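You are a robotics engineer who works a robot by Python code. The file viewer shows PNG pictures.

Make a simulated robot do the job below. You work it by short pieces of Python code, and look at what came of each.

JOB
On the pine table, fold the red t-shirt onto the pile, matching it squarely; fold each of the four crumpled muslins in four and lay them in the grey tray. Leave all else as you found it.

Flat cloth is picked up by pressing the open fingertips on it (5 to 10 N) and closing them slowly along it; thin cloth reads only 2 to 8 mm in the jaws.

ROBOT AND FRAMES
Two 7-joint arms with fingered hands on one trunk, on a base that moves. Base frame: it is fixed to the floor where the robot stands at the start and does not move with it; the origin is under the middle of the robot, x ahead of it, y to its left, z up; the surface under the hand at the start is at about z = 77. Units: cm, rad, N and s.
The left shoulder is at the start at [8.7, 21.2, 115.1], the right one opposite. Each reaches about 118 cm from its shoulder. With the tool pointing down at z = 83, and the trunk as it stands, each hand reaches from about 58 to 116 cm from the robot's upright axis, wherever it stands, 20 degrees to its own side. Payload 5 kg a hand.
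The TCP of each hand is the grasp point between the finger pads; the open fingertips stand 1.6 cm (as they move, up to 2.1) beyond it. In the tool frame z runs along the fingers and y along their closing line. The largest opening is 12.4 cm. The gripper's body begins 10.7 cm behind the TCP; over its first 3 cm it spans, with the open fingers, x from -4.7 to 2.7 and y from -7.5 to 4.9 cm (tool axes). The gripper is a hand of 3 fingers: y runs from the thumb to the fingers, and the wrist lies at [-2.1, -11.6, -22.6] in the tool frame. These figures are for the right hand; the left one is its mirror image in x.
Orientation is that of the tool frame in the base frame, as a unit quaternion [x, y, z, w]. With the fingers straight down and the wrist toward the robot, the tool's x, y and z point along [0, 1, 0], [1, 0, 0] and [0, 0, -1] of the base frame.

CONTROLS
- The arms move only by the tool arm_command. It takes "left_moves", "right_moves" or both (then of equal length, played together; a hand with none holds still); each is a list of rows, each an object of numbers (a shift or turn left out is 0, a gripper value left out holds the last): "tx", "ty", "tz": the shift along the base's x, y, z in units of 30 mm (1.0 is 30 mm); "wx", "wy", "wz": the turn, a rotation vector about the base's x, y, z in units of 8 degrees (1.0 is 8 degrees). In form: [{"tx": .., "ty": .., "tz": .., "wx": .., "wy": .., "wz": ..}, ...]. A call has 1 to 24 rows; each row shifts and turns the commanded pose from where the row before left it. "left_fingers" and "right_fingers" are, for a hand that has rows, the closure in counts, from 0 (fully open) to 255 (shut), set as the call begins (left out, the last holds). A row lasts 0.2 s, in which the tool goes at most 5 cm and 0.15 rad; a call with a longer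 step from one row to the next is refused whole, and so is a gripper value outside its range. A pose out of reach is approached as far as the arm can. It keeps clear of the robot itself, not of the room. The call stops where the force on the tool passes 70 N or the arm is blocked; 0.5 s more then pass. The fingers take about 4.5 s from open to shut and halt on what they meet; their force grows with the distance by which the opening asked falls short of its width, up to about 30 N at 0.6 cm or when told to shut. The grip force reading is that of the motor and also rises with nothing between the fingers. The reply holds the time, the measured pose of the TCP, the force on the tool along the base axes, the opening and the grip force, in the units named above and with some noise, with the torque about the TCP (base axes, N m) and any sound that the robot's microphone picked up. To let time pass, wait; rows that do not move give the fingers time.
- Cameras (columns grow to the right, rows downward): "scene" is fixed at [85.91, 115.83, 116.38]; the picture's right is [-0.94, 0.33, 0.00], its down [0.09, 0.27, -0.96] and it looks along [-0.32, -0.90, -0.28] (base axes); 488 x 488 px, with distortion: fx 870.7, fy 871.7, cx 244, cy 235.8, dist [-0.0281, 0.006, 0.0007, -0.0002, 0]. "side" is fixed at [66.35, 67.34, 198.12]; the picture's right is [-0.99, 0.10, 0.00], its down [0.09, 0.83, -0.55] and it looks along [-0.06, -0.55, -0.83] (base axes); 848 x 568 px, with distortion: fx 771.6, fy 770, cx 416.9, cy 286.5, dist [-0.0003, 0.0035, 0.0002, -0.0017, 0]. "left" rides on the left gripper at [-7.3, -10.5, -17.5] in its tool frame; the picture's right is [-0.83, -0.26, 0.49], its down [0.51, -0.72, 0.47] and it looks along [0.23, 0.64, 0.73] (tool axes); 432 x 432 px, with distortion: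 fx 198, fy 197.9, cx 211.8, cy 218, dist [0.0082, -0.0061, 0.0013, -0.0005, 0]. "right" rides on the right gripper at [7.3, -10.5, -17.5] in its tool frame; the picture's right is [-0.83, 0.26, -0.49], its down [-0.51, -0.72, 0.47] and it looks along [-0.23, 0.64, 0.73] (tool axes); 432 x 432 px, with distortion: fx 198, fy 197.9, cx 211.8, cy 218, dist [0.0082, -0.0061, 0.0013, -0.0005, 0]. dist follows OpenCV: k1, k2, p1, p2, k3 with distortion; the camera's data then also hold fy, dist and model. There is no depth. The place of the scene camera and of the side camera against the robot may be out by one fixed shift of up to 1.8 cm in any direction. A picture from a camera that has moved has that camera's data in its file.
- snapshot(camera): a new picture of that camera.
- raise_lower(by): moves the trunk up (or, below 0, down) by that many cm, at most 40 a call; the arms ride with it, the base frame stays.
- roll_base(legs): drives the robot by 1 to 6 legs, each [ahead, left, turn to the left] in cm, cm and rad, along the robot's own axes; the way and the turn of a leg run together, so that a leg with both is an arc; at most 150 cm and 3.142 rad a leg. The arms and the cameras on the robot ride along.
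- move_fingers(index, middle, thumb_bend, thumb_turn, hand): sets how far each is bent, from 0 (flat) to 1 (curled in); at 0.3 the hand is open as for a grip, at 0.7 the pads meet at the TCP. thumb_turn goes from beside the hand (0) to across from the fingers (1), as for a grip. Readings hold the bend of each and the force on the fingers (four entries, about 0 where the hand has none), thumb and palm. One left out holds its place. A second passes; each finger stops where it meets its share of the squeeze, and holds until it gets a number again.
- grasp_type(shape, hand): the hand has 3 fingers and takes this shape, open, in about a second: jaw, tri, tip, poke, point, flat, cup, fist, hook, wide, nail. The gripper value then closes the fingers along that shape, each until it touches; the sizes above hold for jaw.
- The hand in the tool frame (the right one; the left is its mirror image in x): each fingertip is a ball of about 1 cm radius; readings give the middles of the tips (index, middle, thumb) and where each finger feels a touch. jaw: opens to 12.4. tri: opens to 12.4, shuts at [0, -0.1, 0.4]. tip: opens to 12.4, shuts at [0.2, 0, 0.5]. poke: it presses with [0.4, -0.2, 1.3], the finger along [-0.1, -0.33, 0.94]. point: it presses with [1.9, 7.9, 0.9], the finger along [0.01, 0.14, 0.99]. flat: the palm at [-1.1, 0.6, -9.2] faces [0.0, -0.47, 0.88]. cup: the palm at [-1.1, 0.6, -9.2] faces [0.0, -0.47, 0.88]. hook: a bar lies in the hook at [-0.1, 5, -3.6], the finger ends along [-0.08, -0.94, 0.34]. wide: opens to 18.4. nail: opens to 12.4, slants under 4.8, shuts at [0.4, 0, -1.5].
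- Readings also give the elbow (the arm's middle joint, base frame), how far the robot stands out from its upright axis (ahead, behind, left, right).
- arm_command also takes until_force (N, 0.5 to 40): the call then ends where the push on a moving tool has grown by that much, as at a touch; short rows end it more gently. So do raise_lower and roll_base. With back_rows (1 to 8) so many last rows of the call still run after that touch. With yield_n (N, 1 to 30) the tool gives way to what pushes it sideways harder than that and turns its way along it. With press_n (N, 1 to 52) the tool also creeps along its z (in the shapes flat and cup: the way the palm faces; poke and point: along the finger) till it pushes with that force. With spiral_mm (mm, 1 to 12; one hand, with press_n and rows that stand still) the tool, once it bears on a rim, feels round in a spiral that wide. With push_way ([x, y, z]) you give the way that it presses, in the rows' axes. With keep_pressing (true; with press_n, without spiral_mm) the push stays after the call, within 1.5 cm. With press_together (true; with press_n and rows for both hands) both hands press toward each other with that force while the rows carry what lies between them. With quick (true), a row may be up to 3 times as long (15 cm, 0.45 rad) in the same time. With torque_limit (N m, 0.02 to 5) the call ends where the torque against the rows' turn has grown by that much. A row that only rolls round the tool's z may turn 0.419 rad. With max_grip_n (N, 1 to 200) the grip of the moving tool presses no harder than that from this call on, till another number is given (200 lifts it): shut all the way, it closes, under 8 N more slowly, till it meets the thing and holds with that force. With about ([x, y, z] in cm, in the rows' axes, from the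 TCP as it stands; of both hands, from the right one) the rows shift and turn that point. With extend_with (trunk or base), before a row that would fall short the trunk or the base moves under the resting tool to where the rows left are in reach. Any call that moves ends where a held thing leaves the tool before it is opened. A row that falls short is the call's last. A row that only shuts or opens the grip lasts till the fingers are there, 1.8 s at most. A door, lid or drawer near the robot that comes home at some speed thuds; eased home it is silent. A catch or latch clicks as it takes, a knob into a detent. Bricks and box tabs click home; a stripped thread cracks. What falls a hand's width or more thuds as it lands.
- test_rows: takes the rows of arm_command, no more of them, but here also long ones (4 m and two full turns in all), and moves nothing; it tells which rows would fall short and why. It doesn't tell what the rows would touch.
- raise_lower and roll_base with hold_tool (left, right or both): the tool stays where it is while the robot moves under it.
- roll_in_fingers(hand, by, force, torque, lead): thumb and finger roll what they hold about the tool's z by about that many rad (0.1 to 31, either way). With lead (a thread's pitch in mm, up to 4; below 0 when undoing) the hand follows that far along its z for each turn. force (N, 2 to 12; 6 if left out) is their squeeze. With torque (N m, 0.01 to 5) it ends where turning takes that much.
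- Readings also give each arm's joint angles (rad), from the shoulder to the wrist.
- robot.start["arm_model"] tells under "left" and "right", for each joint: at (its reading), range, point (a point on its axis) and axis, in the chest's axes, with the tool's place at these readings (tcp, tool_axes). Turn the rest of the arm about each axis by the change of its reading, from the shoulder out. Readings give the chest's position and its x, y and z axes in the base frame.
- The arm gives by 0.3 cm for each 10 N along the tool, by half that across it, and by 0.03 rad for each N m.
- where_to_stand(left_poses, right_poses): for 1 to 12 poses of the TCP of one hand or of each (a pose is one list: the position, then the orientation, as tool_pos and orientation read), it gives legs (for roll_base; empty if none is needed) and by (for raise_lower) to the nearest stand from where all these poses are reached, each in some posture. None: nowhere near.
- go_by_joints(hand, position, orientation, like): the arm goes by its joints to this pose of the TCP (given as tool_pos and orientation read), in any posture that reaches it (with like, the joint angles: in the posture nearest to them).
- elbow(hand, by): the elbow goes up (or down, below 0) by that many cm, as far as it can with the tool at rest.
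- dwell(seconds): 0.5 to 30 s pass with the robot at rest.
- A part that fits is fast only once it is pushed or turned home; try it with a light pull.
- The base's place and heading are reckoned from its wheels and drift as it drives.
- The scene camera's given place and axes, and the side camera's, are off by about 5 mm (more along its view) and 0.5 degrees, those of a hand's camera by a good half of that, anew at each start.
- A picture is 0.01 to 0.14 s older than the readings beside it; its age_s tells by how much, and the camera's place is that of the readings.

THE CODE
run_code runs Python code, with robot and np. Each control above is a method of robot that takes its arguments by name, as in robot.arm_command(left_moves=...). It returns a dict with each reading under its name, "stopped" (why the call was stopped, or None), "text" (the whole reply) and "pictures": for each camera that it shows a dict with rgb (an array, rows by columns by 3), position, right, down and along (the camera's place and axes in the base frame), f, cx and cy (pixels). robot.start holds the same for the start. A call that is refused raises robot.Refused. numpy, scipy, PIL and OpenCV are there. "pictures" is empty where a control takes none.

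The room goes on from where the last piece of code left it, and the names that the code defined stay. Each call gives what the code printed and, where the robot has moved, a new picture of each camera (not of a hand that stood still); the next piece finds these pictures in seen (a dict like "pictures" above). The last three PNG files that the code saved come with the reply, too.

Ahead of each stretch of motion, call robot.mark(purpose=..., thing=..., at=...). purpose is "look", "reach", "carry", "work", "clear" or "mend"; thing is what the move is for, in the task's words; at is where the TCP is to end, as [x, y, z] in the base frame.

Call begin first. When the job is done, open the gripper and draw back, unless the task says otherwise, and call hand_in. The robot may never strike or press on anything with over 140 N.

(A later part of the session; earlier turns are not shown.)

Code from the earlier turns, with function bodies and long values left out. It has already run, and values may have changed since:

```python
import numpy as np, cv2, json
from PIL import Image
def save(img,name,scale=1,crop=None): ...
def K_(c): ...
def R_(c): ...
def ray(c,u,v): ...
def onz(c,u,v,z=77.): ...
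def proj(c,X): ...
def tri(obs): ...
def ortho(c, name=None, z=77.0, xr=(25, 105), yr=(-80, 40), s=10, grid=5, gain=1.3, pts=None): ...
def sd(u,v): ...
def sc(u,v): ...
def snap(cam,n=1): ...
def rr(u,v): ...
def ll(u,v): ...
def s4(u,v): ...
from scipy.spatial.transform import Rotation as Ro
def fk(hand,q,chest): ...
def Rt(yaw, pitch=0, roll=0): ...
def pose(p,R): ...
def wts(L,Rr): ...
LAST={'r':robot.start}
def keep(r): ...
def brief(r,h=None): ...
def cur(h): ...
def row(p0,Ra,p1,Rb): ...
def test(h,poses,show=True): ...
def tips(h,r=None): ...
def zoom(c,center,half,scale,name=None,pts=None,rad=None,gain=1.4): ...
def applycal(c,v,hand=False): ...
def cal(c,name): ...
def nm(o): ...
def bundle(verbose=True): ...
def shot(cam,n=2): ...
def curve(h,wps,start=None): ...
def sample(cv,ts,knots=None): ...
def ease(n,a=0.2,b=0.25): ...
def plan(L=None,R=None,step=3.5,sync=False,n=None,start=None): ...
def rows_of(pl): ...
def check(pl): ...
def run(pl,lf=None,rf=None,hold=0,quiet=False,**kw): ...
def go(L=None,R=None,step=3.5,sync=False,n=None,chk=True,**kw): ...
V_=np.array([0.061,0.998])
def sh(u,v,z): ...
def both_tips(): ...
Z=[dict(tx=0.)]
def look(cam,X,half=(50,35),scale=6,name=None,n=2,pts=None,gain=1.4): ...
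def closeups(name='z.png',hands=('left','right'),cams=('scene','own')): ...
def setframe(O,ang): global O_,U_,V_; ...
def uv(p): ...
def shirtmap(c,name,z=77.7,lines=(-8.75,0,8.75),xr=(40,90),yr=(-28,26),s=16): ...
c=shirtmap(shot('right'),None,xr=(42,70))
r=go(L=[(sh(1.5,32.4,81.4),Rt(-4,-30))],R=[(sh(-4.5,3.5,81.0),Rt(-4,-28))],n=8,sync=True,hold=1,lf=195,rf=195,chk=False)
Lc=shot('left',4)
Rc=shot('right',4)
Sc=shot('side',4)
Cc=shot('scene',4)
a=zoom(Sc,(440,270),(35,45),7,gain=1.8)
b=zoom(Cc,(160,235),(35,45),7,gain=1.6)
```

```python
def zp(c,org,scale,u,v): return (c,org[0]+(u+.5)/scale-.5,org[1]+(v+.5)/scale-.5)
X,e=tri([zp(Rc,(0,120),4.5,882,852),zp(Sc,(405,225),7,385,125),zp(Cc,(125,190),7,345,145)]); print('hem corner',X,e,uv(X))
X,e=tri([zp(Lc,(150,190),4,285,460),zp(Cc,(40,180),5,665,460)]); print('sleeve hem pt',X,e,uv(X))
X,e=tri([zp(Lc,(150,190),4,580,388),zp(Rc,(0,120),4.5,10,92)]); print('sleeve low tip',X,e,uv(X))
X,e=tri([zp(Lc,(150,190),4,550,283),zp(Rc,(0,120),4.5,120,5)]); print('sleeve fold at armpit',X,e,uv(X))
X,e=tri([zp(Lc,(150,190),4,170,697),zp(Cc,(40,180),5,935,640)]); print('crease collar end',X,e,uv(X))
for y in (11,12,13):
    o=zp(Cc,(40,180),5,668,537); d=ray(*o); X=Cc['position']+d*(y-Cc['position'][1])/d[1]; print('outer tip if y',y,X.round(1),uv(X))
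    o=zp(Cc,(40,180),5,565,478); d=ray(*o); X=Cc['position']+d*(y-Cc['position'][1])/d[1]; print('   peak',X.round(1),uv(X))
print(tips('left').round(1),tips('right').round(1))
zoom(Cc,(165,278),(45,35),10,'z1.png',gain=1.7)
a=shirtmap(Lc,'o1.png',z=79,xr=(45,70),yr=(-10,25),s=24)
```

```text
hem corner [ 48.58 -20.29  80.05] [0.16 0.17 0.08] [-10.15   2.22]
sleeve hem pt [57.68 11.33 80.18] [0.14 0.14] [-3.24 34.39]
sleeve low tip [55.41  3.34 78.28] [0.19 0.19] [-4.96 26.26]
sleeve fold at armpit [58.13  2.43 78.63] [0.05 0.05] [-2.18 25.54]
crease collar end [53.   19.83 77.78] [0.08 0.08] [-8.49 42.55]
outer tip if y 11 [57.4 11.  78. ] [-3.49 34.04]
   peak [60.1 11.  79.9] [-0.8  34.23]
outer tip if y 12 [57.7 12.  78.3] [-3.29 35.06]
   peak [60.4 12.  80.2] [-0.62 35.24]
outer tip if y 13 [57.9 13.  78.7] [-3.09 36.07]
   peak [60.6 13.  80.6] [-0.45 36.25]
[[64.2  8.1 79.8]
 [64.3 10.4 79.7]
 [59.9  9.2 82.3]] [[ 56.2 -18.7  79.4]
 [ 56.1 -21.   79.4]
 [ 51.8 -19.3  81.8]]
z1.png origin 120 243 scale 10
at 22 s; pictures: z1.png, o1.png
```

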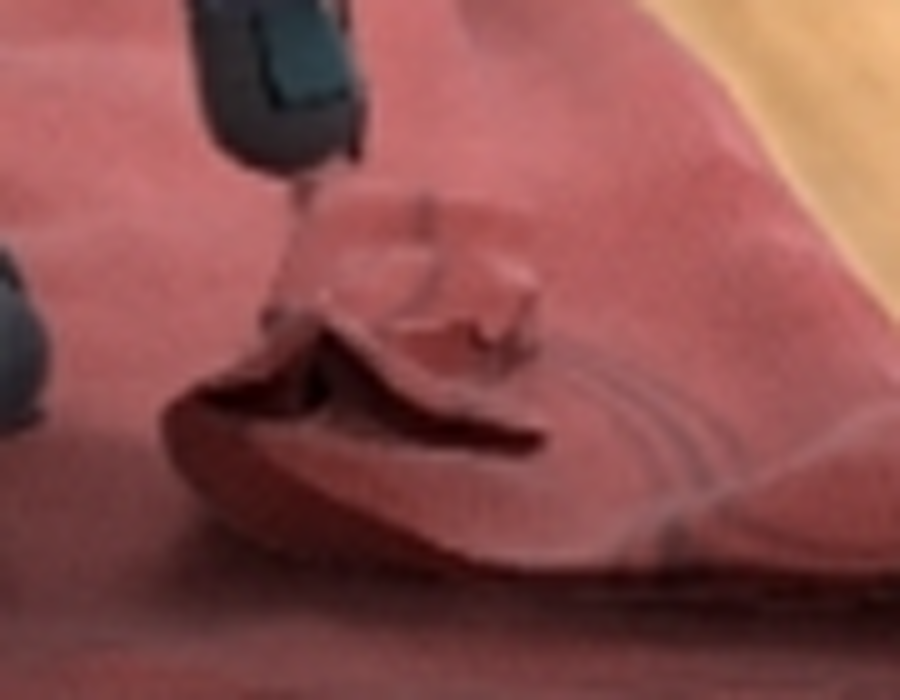

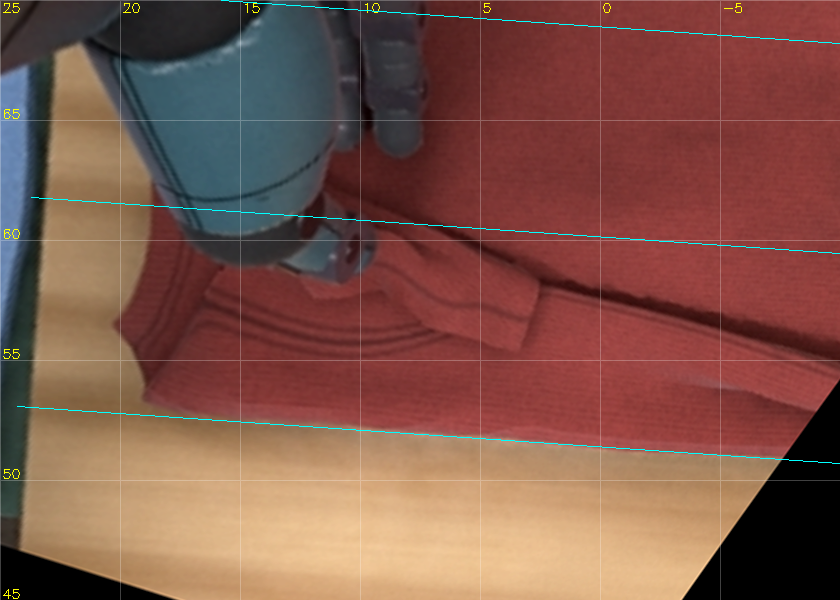

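```python
robot.mark(purpose='mend',thing='red t-shirt (curled hem corner and sleeve tip)',at=[58.2,11.0,79.5])
r=go(L=[(61,10,83.2),((58.4,11.0,82.4),Rt(-4,0)),((58.2,11.0,79.5),Rt(-4,0))],R=[(52.5,-19.5,83.2),((48.9,-19.7,82.8),Rt(-4,0)),((48.7,-19.7,80.2),Rt(-4,0))],step=1.6,sync=True,lf=212,rf=212,hold=1)
closeups()
```

```text
t=24.6 stop=None 
 l p=[58.21, 10.99, 79.55] F=[0.1, 0.1, 1.0] open=2.18 gf=0.0 ff=[0.0, 0.1, 0.0, 0.0, 0.0, 0.0] elb=[18.0, 47.0, 99.0] 
 r p=[48.8, -19.69, 80.17] F=[-0.1, 0.0, -0.2] open=1.98 gf=0.1 ff=[0.0, 0.0, 0.0, 0.0, 0.0, 0.0] elb=[10.0, -56.0, 104.0]
at 25 s; pictures: scene, right, left, side, z.png
```

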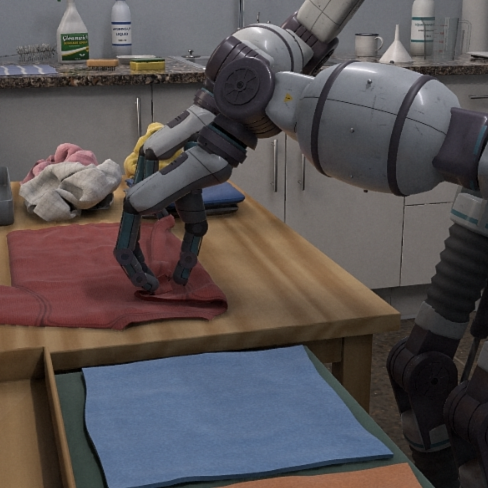

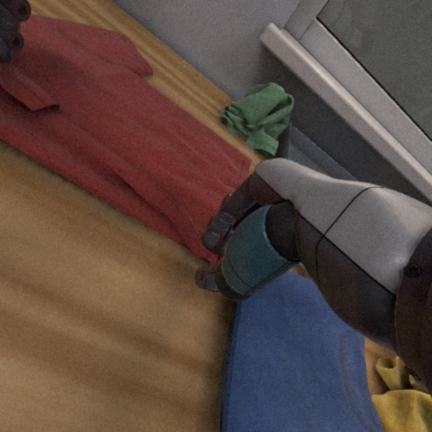

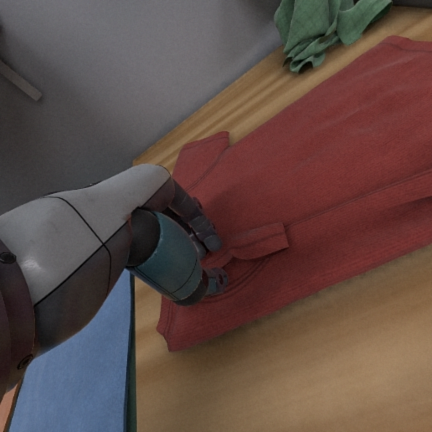

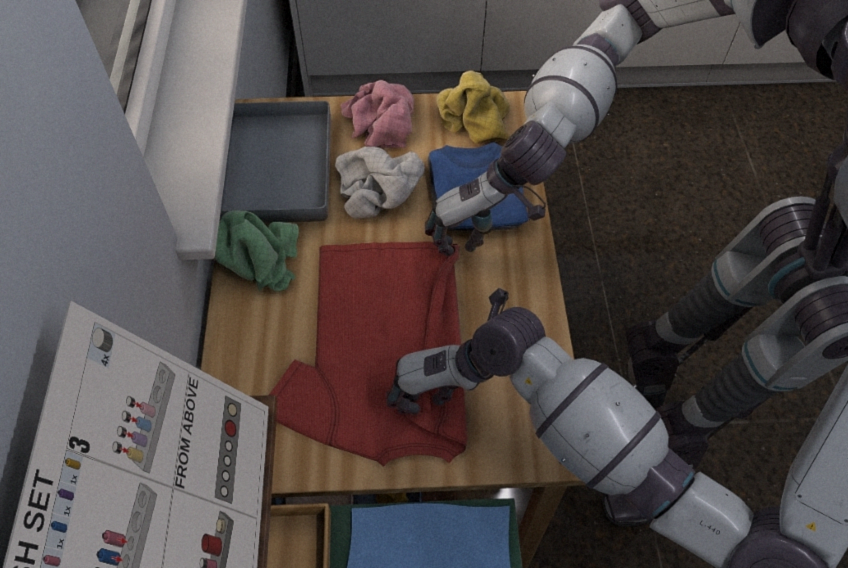

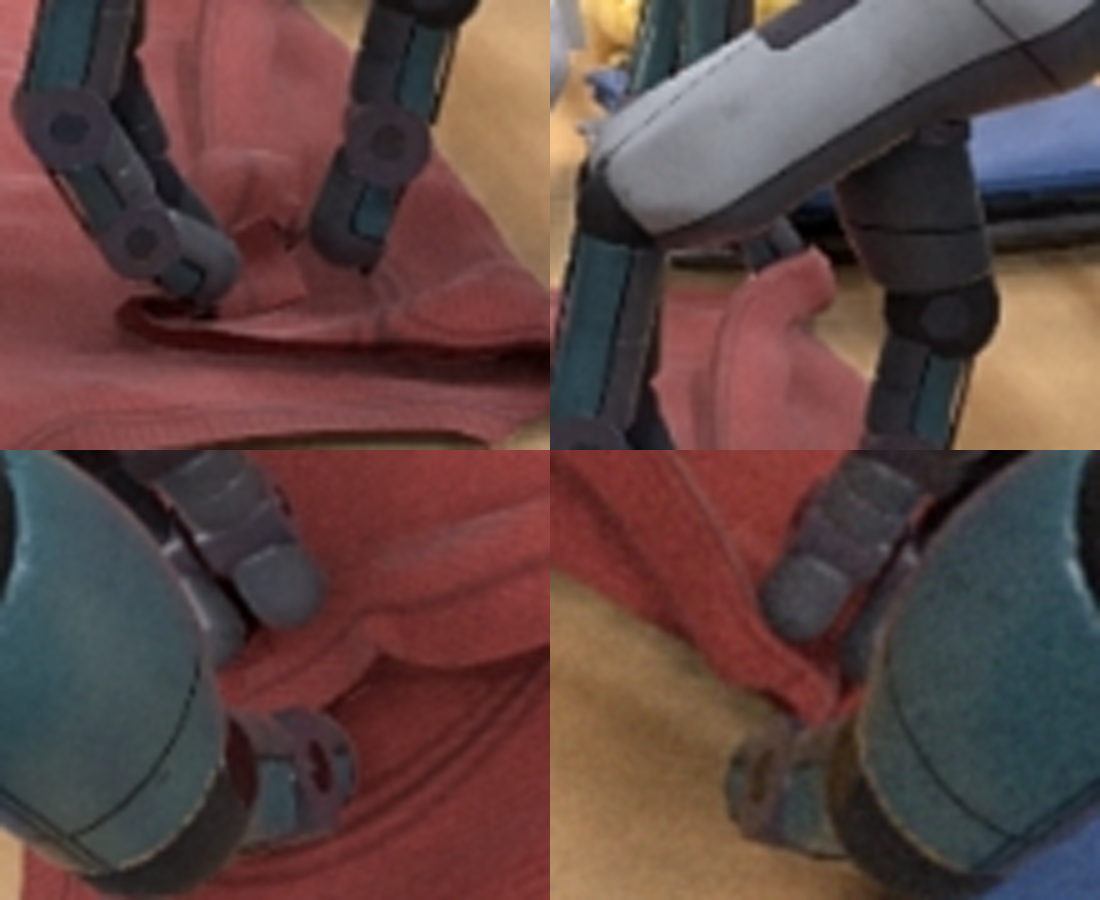

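```python
pl,Rl=cur('left');pr,Rr=cur('right')
r=go(L=[(pl+[1.0,0,0],Rl)],R=[(pr+[0.6,0,0],Rr)],n=5,hold=2,lf=255,rf=255,chk=False)
pl,Rl=cur('left');pr,Rr=cur('right')
r=go(L=[(pl+[2.0,0,2.3],Rt(-4,-10))],R=[(pr+[2.0,-0.5,1.6],Rt(-4,-10))],n=5,hold=1,chk=False)
closeups()
```

```text
t=26.5 stop=None 
 l p=[59.22, 11.0, 79.56] F=[-0.1, 0.3, 0.5] open=0.00 gf=29.7 ff=[0.0, 0.1, 0.1, 0.0, 0.0, 0.0] elb=[19.0, 47.0, 99.0] 
 r p=[49.29, -19.74, 80.13] F=[0.0, 0.0, -0.1] open=0.00 gf=29.9 ff=[0.0, 0.1, 0.0, 0.0, 0.0, 0.0] elb=[10.0, -56.0, 104.0]
t=28.3 stop=None 
 l p=[61.25, 10.95, 81.88] F=[-0.1, -0.1, -0.1] open=0.00 gf=3.8 ff=[0.1, 0.0, 0.1, 0.1, 0.0, 0.0] elb=[23.0, 45.0, 100.0] 
 r p=[51.31, -20.19, 81.86] F=[-0.2, -0.3, 0.0] open=0.00 gf=29.9 ff=[0.0, 0.1, 0.0, 0.0, 0.1, 0.0] elb=[14.0, -55.0, 104.0]
at 29 s; pictures: scene, right, left, side, z.png
```

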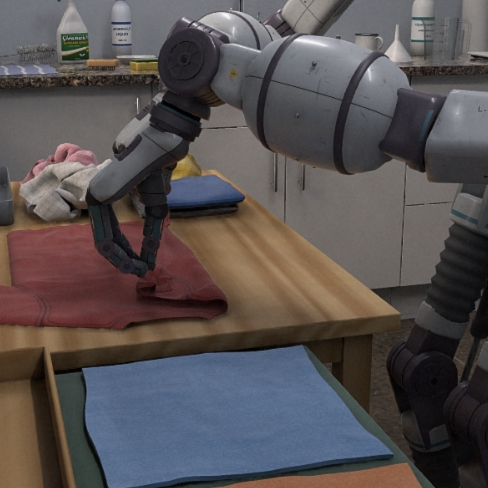

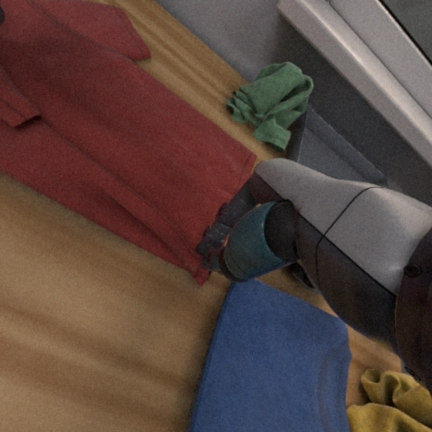

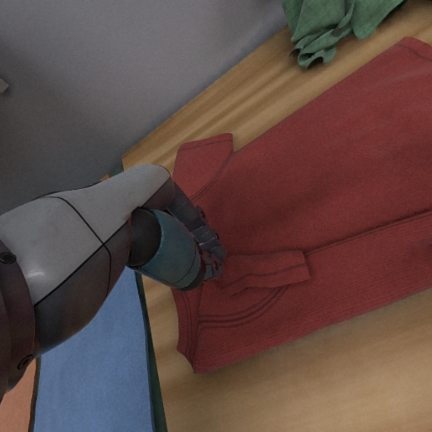

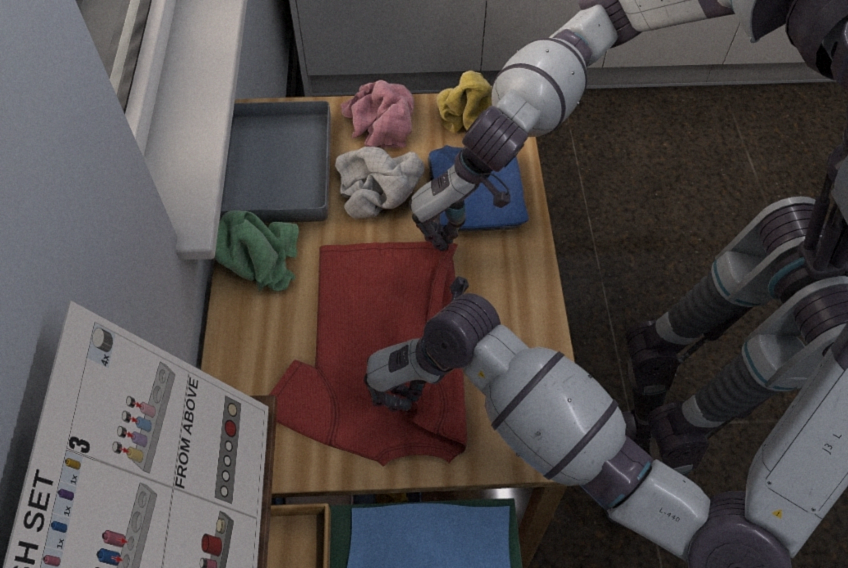

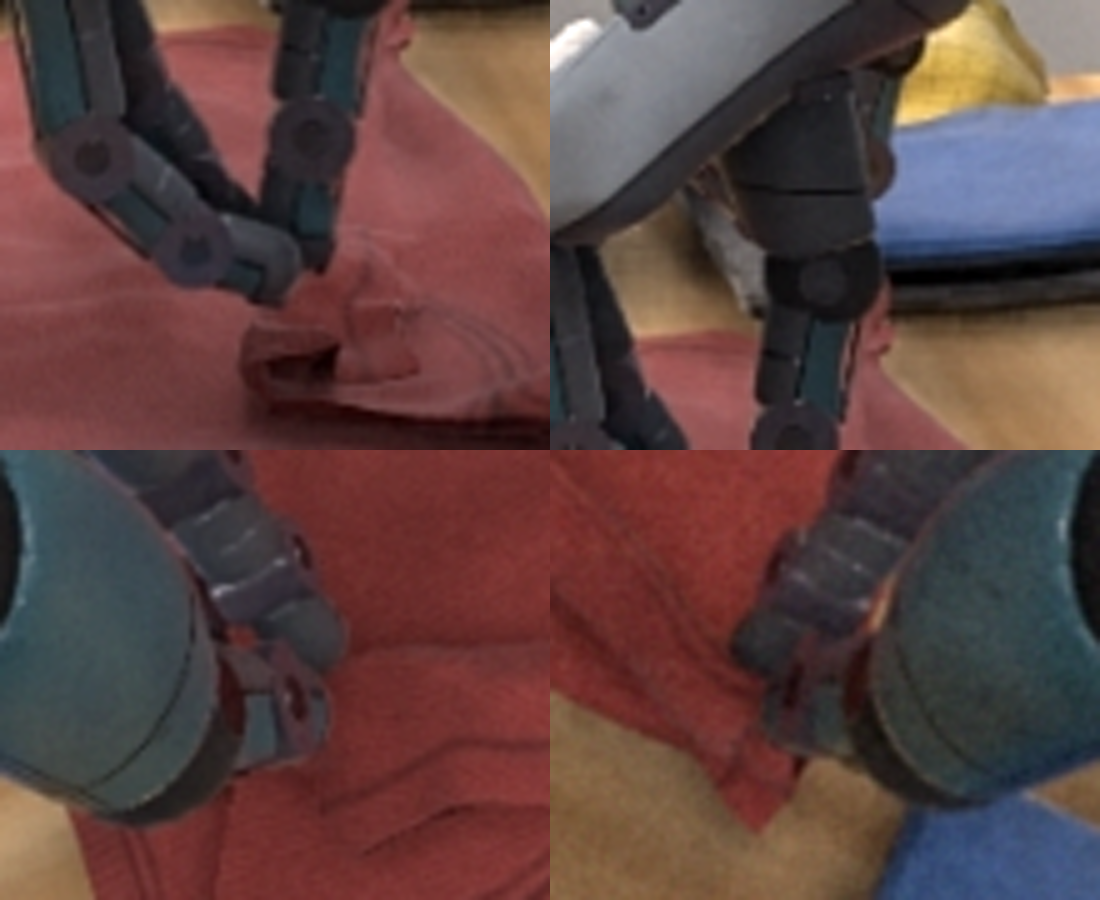

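```python
Lc=shot('left',4);Rc=shot('right',4);Sc=shot('side',4);Cc=shot('scene',4)
a=zoom(Rc,(190,250),(60,50),7,gain=1.8); b=zoom(Sc,(440,255),(35,35),10,gain=1.9)
Image.fromarray(np.hstack([a,b])).save('z1.png')
zoom(Lc,(250,280),(80,60),6,'z2.png',gain=1.7)
print(LAST['r']['left_fingertips'],LAST['r']['right_fingertips'])
```

```text
z2.png origin 170 220 scale 6
[[-0.88, 0.58, 0.39], [1.57, 0.36, 0.43], [0.08, -0.63, 0.32]] [[1.01, 0.77, 0.58], [-1.76, -0.19, 0.33], [-0.27, -0.23, 0.28]]
at 29 s; pictures: z1.png, z2.png
```

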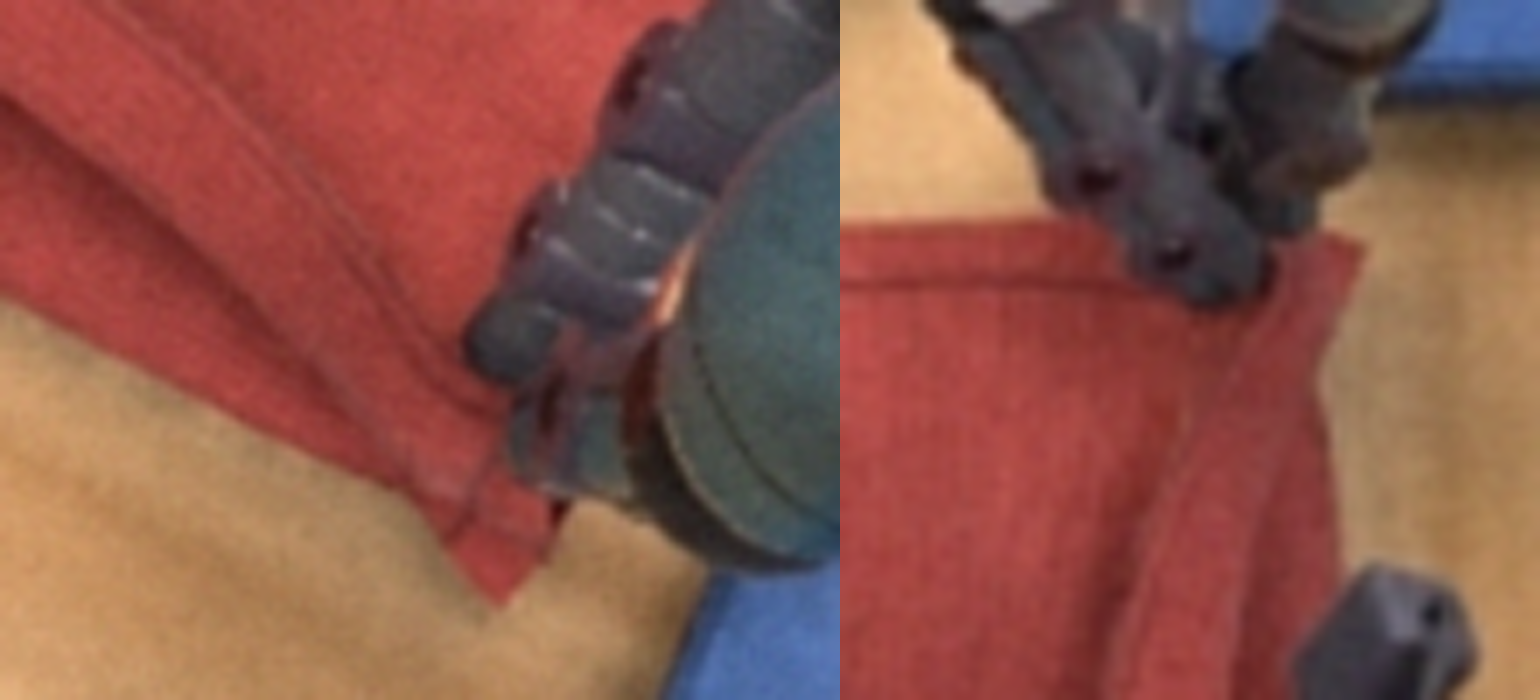

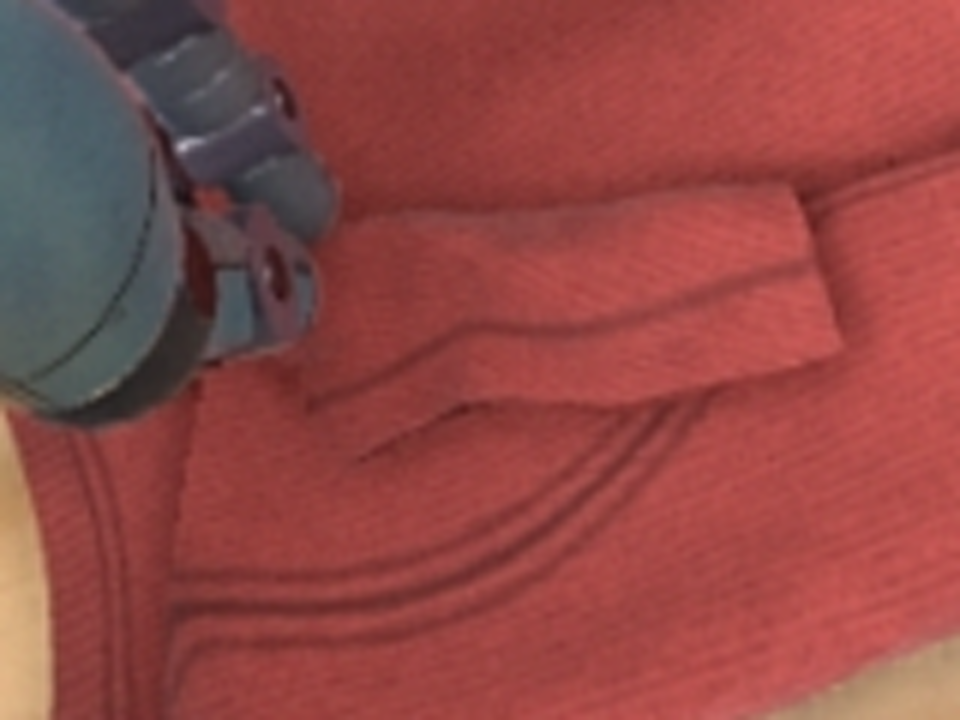

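```python
robot.mark(purpose='work',thing='red t-shirt (lay near hem corner at the middle)',at=sh(-1.6,0.9,79.9).tolist())
r=go(L=[(70,8.5,85),((82.6,7.2,83),Rt(-34,0))],R=[sh(-4.5,1.6,81.8),(sh(-1.6,0.9,79.9),Rt(-4,-25))],n=10,lf=222,hold=1)
Lc=shot('left');Rc=shot('right');Sc=shot('side')
a=shirtmap(Rc,None,xr=(45,65),yr=(-28,0),s=20); b=shirtmap(Sc,None,xr=(45,65),yr=(-28,0),s=20)
c=ortho(Lc,z=77.3,xr=(72,92),yr=(-10,18),s=20,pts=tips('left')); d=ortho(Sc,z=77.3,xr=(72,92),yr=(-28,0),s=20)
Image.fromarray(np.vstack([np.hstack([a,b]),np.hstack([c,d])])).save('o1.png'); print(r['left_fingertips'])
```

```text
t=31.3 stop=None 
 l p=[82.57, 7.28, 82.98] F=[-0.3, 0.1, 0.1] open=1.55 gf=0.1 ff=[0.0, 0.0, 0.0, 0.1, 0.0, 0.0] elb=[36.0, 37.0, 106.0] 
 r p=[57.04, -22.24, 79.87] F=[-0.2, 0.1, 0.1] open=0.00 gf=29.8 ff=[0.0, 0.1, 0.1, 0.0, 0.0, 0.1] elb=[21.0, -52.0, 104.0]
[[-0.89, 1.71, 0.51], [1.6, 1.81, 0.5], [-0.08, -1.94, 0.46]]
at 31 s; pictures: scene, right, left, side, o1.png
```

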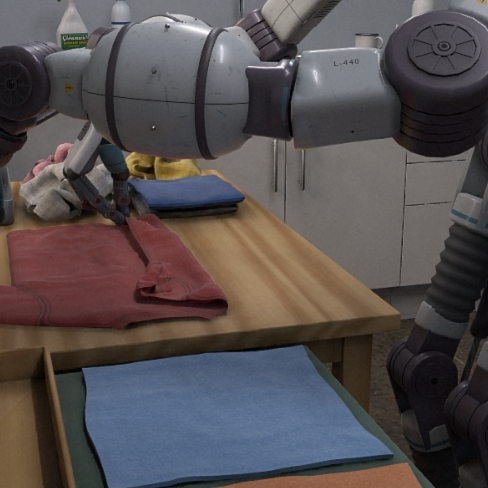

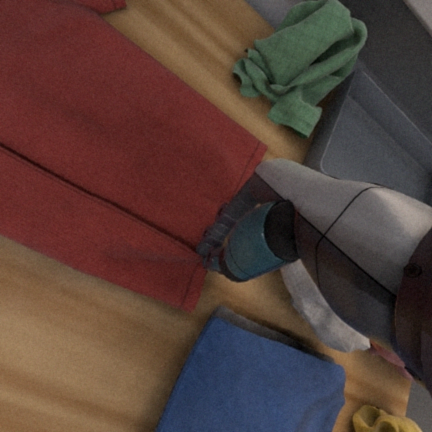

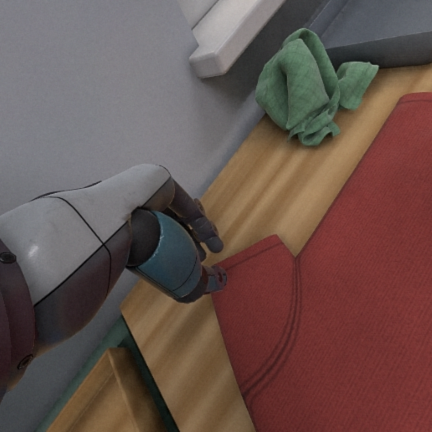

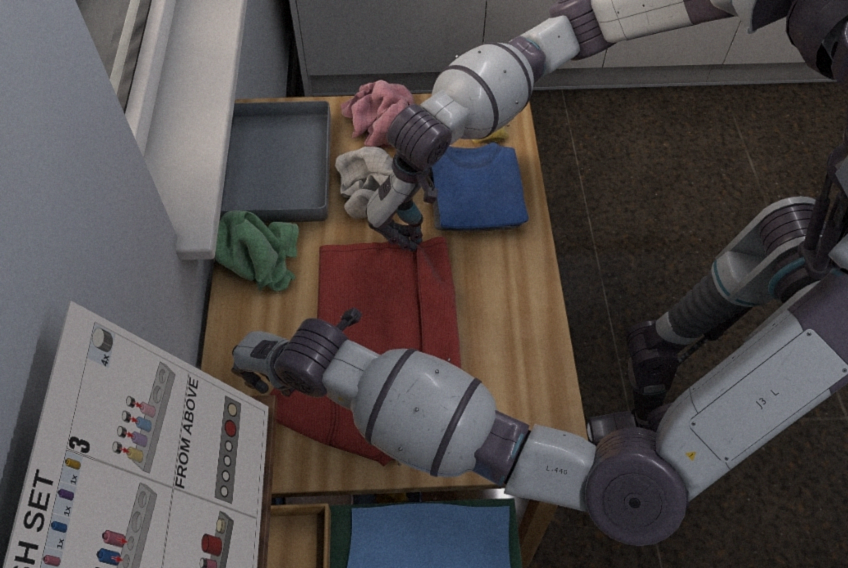

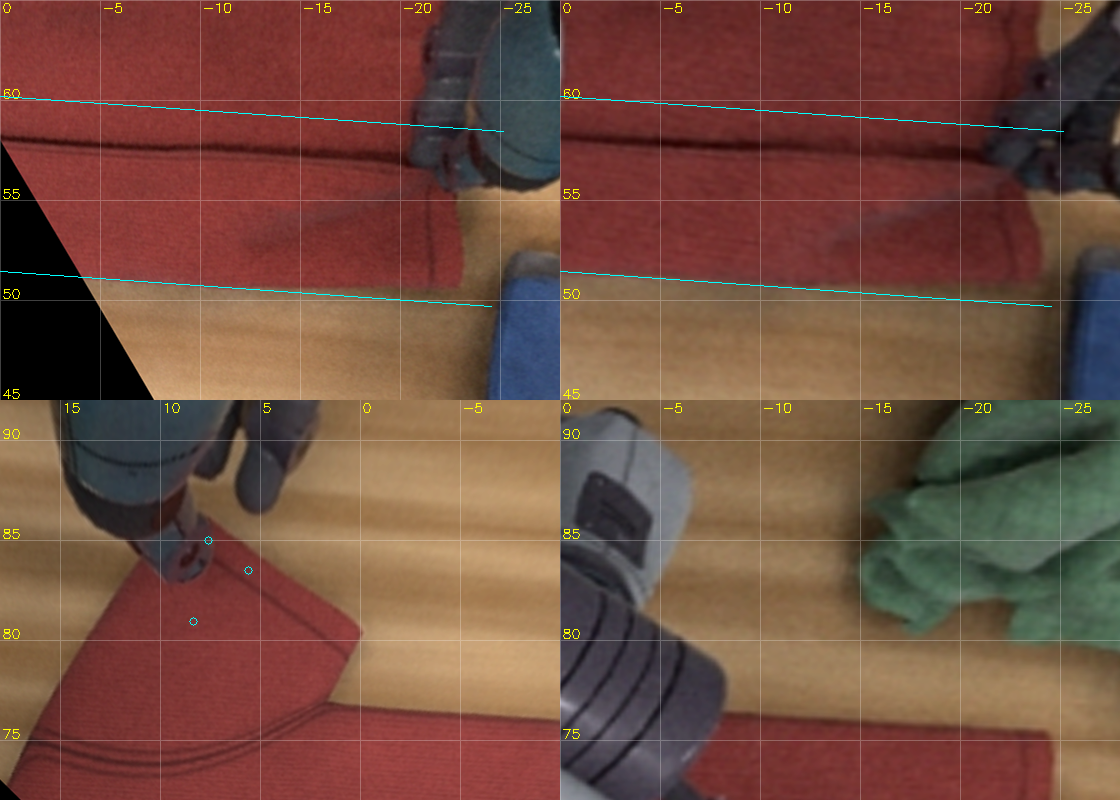

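```python
r=go(R=[(sh(-2.8,0.9,79.4),Rt(-4,-22))],n=3,chk=False,quiet=True)
robot.mark(purpose='reach',thing='red t-shirt (far hem corner and far sleeve)',at=[73.3,-21.8,79.4])
p,Rr=cur('right')
r=go(R=[(p+[0.3,0,0.1],Rr)],n=3,rf=222,chk=False,quiet=True)
r=go(R=[p+[3,0,2.5],((72.5,-21.8,82.3),Rt(-4,1)),((73.2,-21.8,81.0),Rt(-4,1))],step=3,hold=1)
Rc=shot('right');Sc=shot('side')
a=shirtmap(Rc,None,xr=(45,82),yr=(-28,0),s=20); b=shirtmap(Sc,None,xr=(45,82),yr=(-28,0),s=20)
for t_ in tips('right'):
    for im in (a,b): cv2.circle(im,(int((0-t_[1])*20),int((82-t_[0])*20)),4,(0,255,255),1)
Image.fromarray(np.hstack([a,b])).save('o1.png'); print(r['right_fingertips'])
```

```text
t=35.7 stop=None 
 r p=[73.22, -21.77, 80.92] F=[-0.1, 0.2, -0.3] open=1.75 gf=0.1 ff=[0.1, 0.1, 0.0, 0.0, 0.1, 0.0] elb=[24.0, -48.0, 103.0]
[[0.77, 1.77, 0.52], [-1.54, 1.85, 0.58], [0.05, -1.91, 0.35]]
at 36 s; pictures: scene, right, side, o1.png
```

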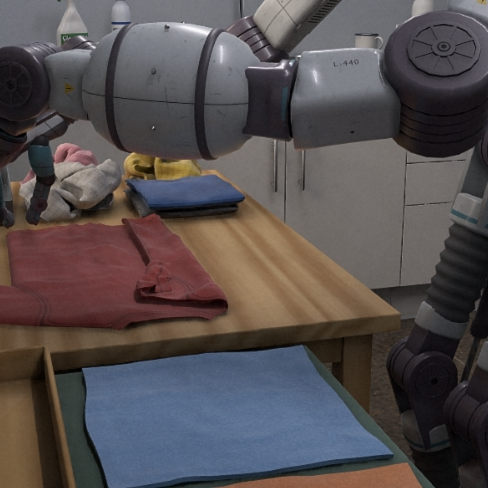

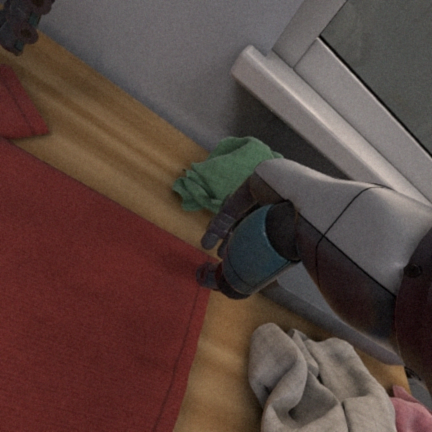

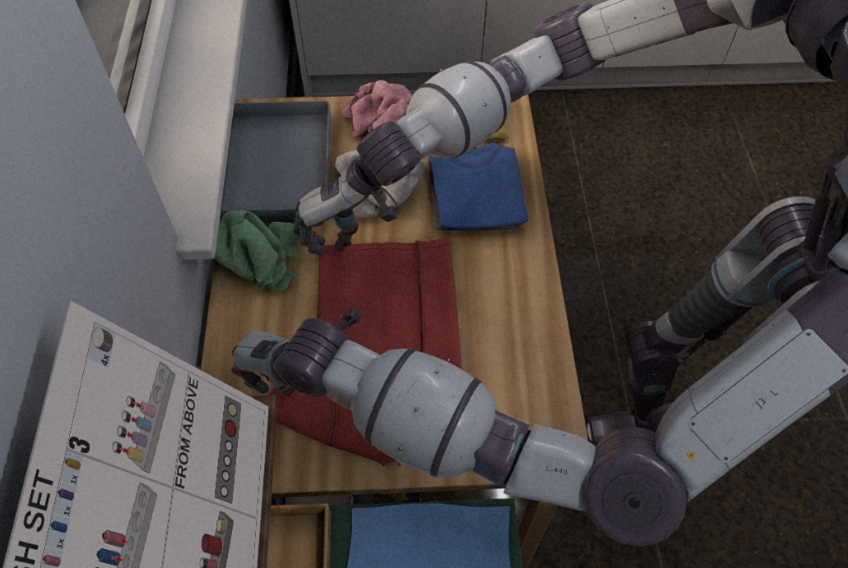

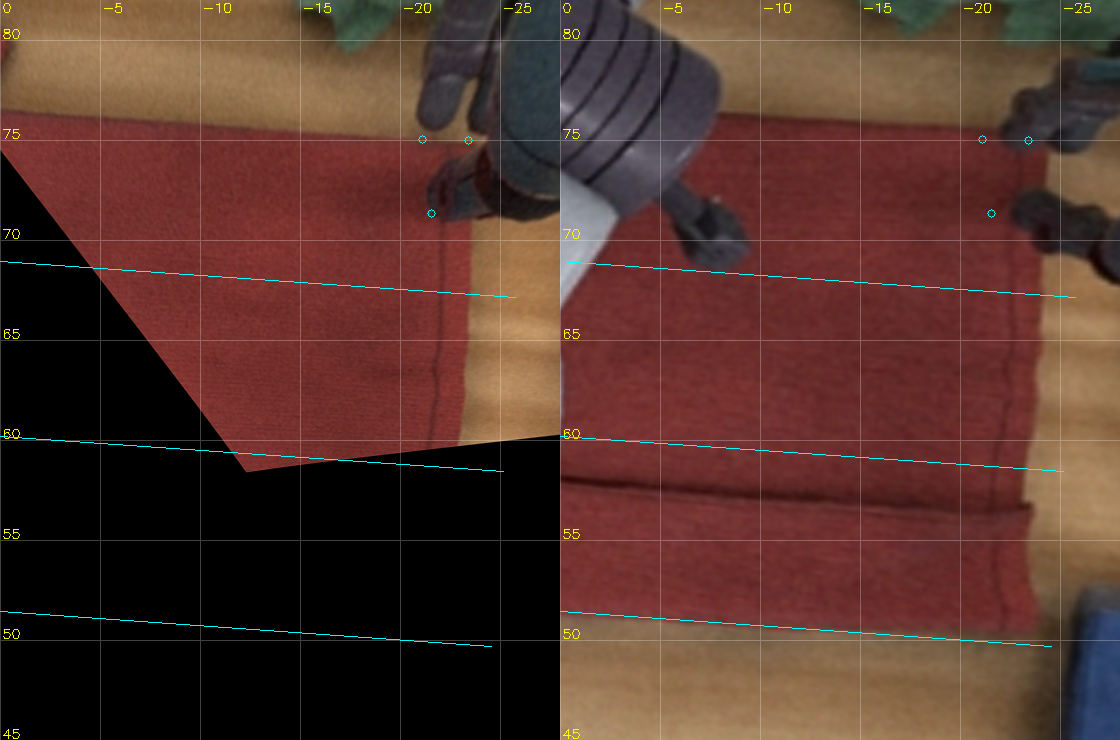

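```python
def press_close(hands,force=7,shift=None,nrows=4,npress=5,extra=3,**kw):
    a={h+'_moves':Z*npress for h in hands}
    r=keep(robot.arm_command(**a,press_n=force)); brief(r,None if len(hands)==2 else hands[0])
    a={}
    for h in hands:
        s=np.zeros(3) if shift is None else np.array(shift[h],float)/nrows/3
        a[h+'_moves']=[dict(tx=float(s[0]),ty=float(s[1]))]*nrows+Z*extra; a[h+'_fingers']=255
    r=keep(robot.arm_command(**a,press_n=force,**kw)); brief(r,None if len(hands)==2 else hands[0])
    for h in hands: print(h,r[h+'_fingertips'])
    return r
def ydir(yaw): return np.array([np.cos(np.radians(yaw)),np.sin(np.radians(yaw)),0])
r=go(L=[((83.9,6.35,79.1),Rt(-34,0.5))],R=[((72.9,-21.5,79.2),Rt(-4,1.3))],step=1.5,chk=False)
r=press_close(['left','right'],7,{'left':-1.2*ydir(-34),'right':-1.2*ydir(-4)})
closeups(cams=('own',))
```

```text
t=36.7 stop=None 
 l p=[83.93, 6.35, 79.19] F=[0.0, 0.3, 0.0] open=1.55 gf=0.0 ff=[0.0, 0.1, 0.0, 0.0, 0.0, 0.1] elb=[36.0, 35.0, 106.0] 
 r p=[72.88, -21.51, 79.28] F=[-0.2, 0.3, -0.6] open=1.75 gf=0.1 ff=[0.1, 0.1, 0.0, 0.0, 0.0, 0.0] elb=[24.0, -48.0, 102.0]
t=38.2 stop=None 
 l p=[83.79, 6.41, 78.4] F=[-0.4, 1.3, 8.4] open=1.68 gf=0.0 ff=[0.0, 0.0, 0.1, 0.1, 0.0, 0.1] elb=[36.0, 35.0, 105.0] 
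 r p=[72.84, -21.48, 78.82] F=[-1.6, 1.1, 9.8] open=1.49 gf=0.0 ff=[0.0, 0.1, 0.0, 0.0, 0.1, 0.0] elb=[24.0, -47.0, 102.0]
t=40.0 stop=None 
 l p=[82.81, 6.99, 78.38] F=[-1.8, 0.4, 5.5] open=0.00 gf=29.9 ff=[0.0, 0.0, 0.0, 0.0, 0.0, 0.1] elb=[35.0, 36.0, 105.0] 
 r p=[71.61, -21.35, 78.73] F=[-0.7, 0.6, 5.2] open=0.00 gf=29.4 ff=[0.1, 0.0, 0.1, 0.0, 0.1, 0.1] elb=[23.0, -48.0, 102.0]
left [[-0.87, 0.52, 0.65], [1.72, -0.29, 0.31], [0.22, -0.28, 0.3]]
right [[0.98, 0.39, 0.42], [-1.48, 0.17, 0.37], [-0.1, -0.4, 0.27]]
at 40 s; pictures: scene, right, left, side, z.png
```

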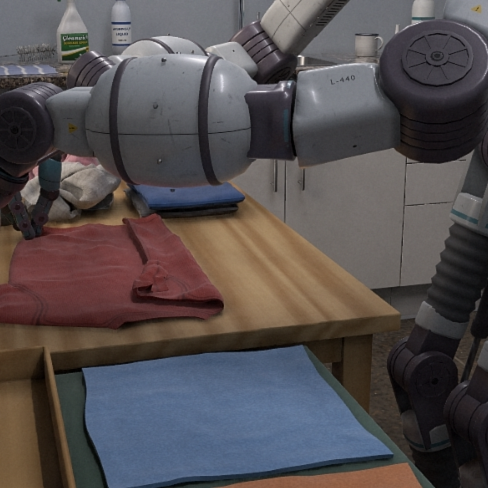

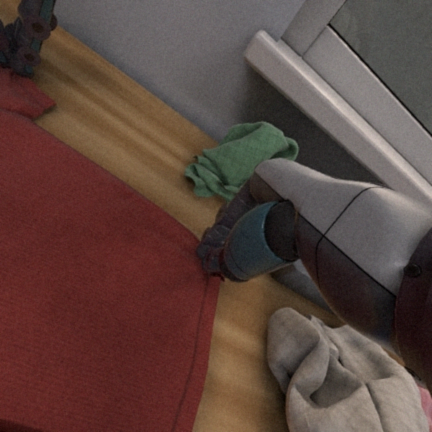

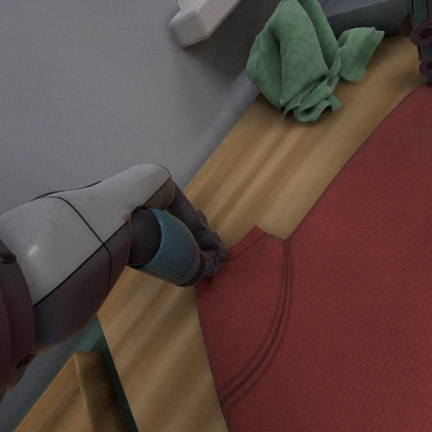

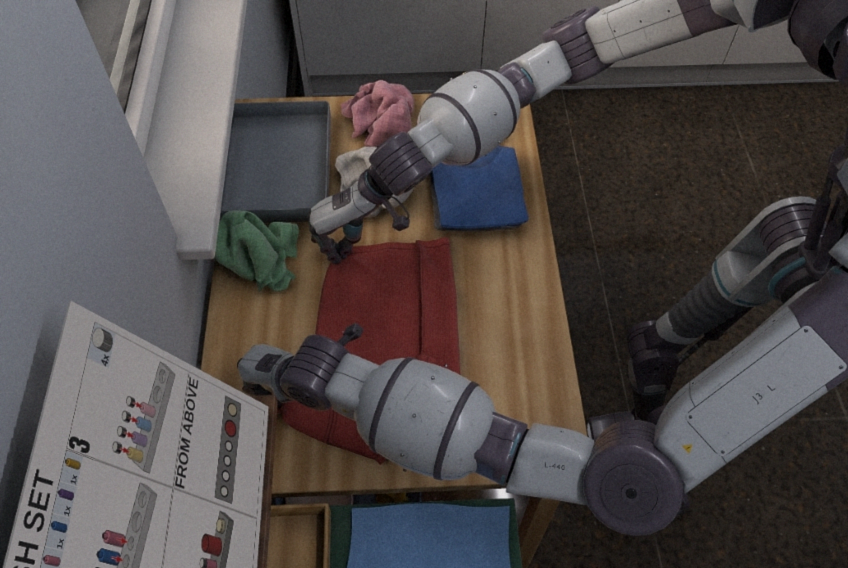

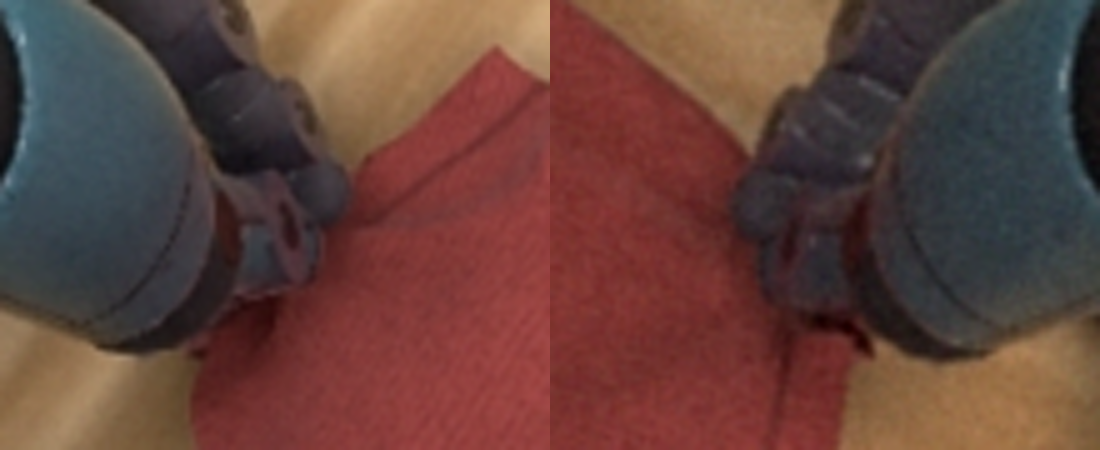

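```python
def rotv(R,deg): return Ro.from_rotvec(-np.radians(deg)*np.append(V_,0)).as_matrix()@R
pl,Rl0=cur('left');pr,Rr0=cur('right'); print(uv(pl),uv(pr))
robot.mark(purpose='work',thing='red t-shirt (fold far side in)',at=sh(-2.5,31.8,81).tolist())
r=go(L=[sh(18.8,31.8,83.5),(sh(9.5,31.8,89.3),rotv(Rl0,15))],R=[sh(11.8,2.6,80.3),(sh(9.2,2.6,82.0),rotv(Rr0,15))],step=1.8,sync=True,hold=1)
closeups()
```

```text
[22.13 31.79] [12.9   2.74]
t=43.1 stop=None 
 l p=[70.31, 7.91, 89.0] F=[-0.1, 0.2, -0.1] open=0.00 gf=3.1 ff=[0.0, 0.0, 0.1, 0.1, 0.1, 0.0] elb=[24.0, 47.0, 102.0] 
 r p=[67.96, -21.32, 81.71] F=[-0.1, -0.1, -0.1] open=0.00 gf=3.3 ff=[0.0, 0.0, 0.0, 0.0, 0.1, 0.0] elb=[16.0, -50.0, 100.0]
at 43 s; pictures: scene, right, left, side, z.png
```

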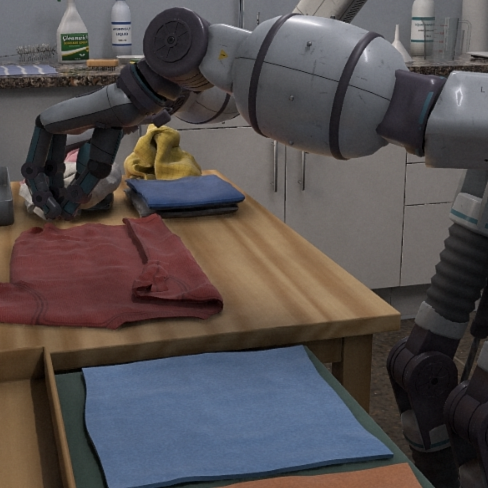

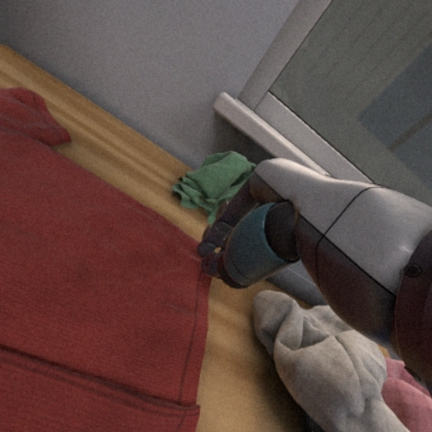

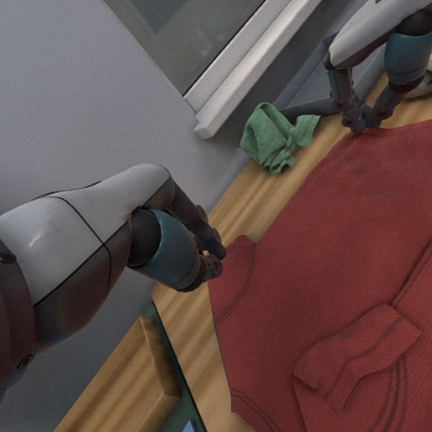

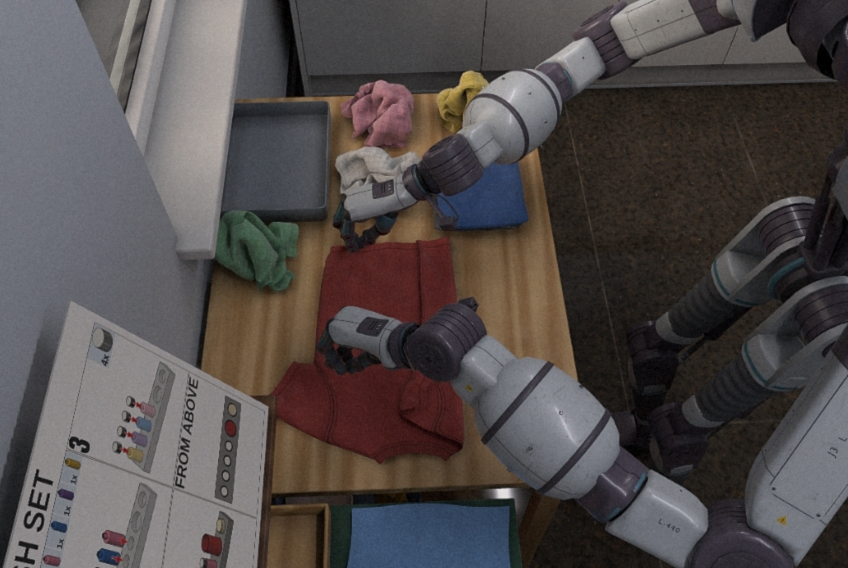

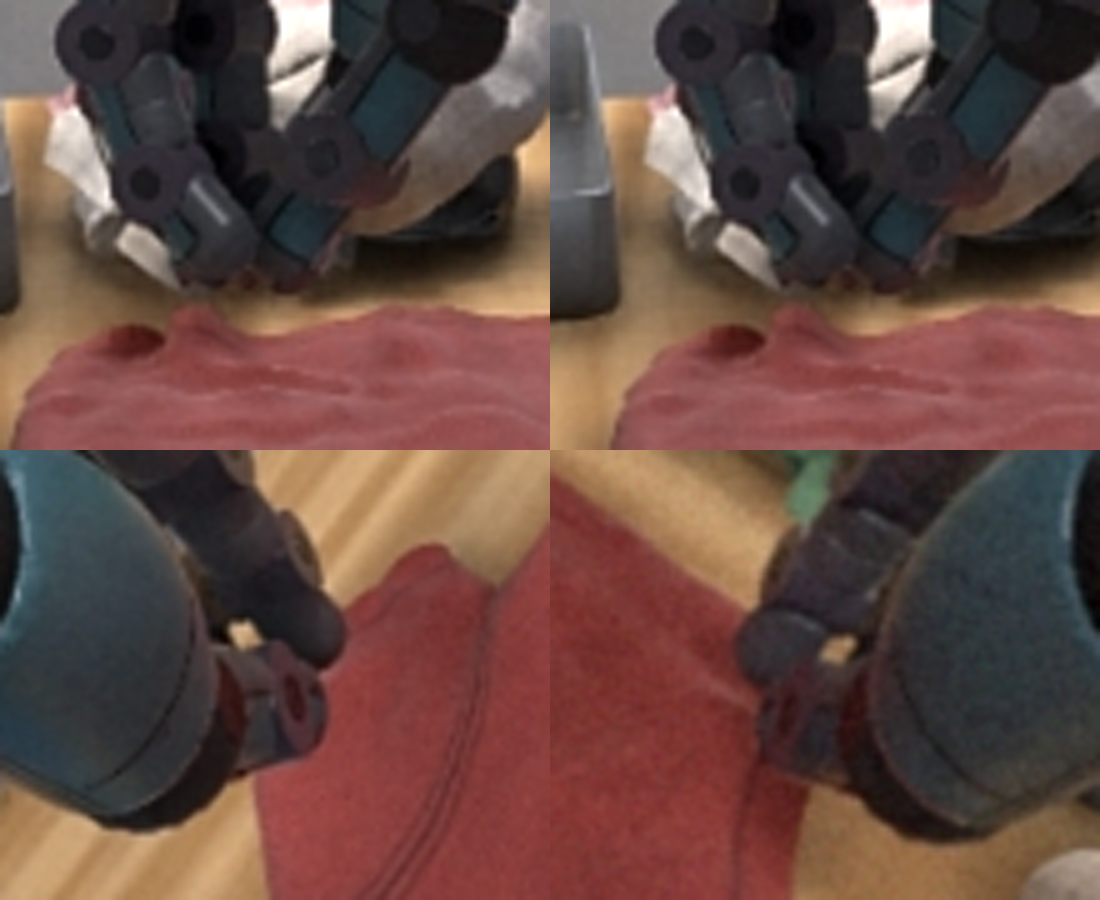

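```python
Lc=shot('left',4);Rc=shot('right',4);Sc=shot('side',4);Cc=shot('scene',4)
ortho(Sc,'o1.png',z=77.5,xr=(48,90),yr=(-28,26),s=20,gain=1.7)
a=zoom(Rc,(45,125),(45,45),6,gain=1.9); b=zoom(Lc,(365,140),(45,45),6,gain=1.9); c=zoom(Lc,(235,260),(45,45),6,gain=1.9)
Image.fromarray(np.hstack([a,b,c])).save('z1.png')
```

```text
at 43 s; pictures: o1.png, z1.png
```

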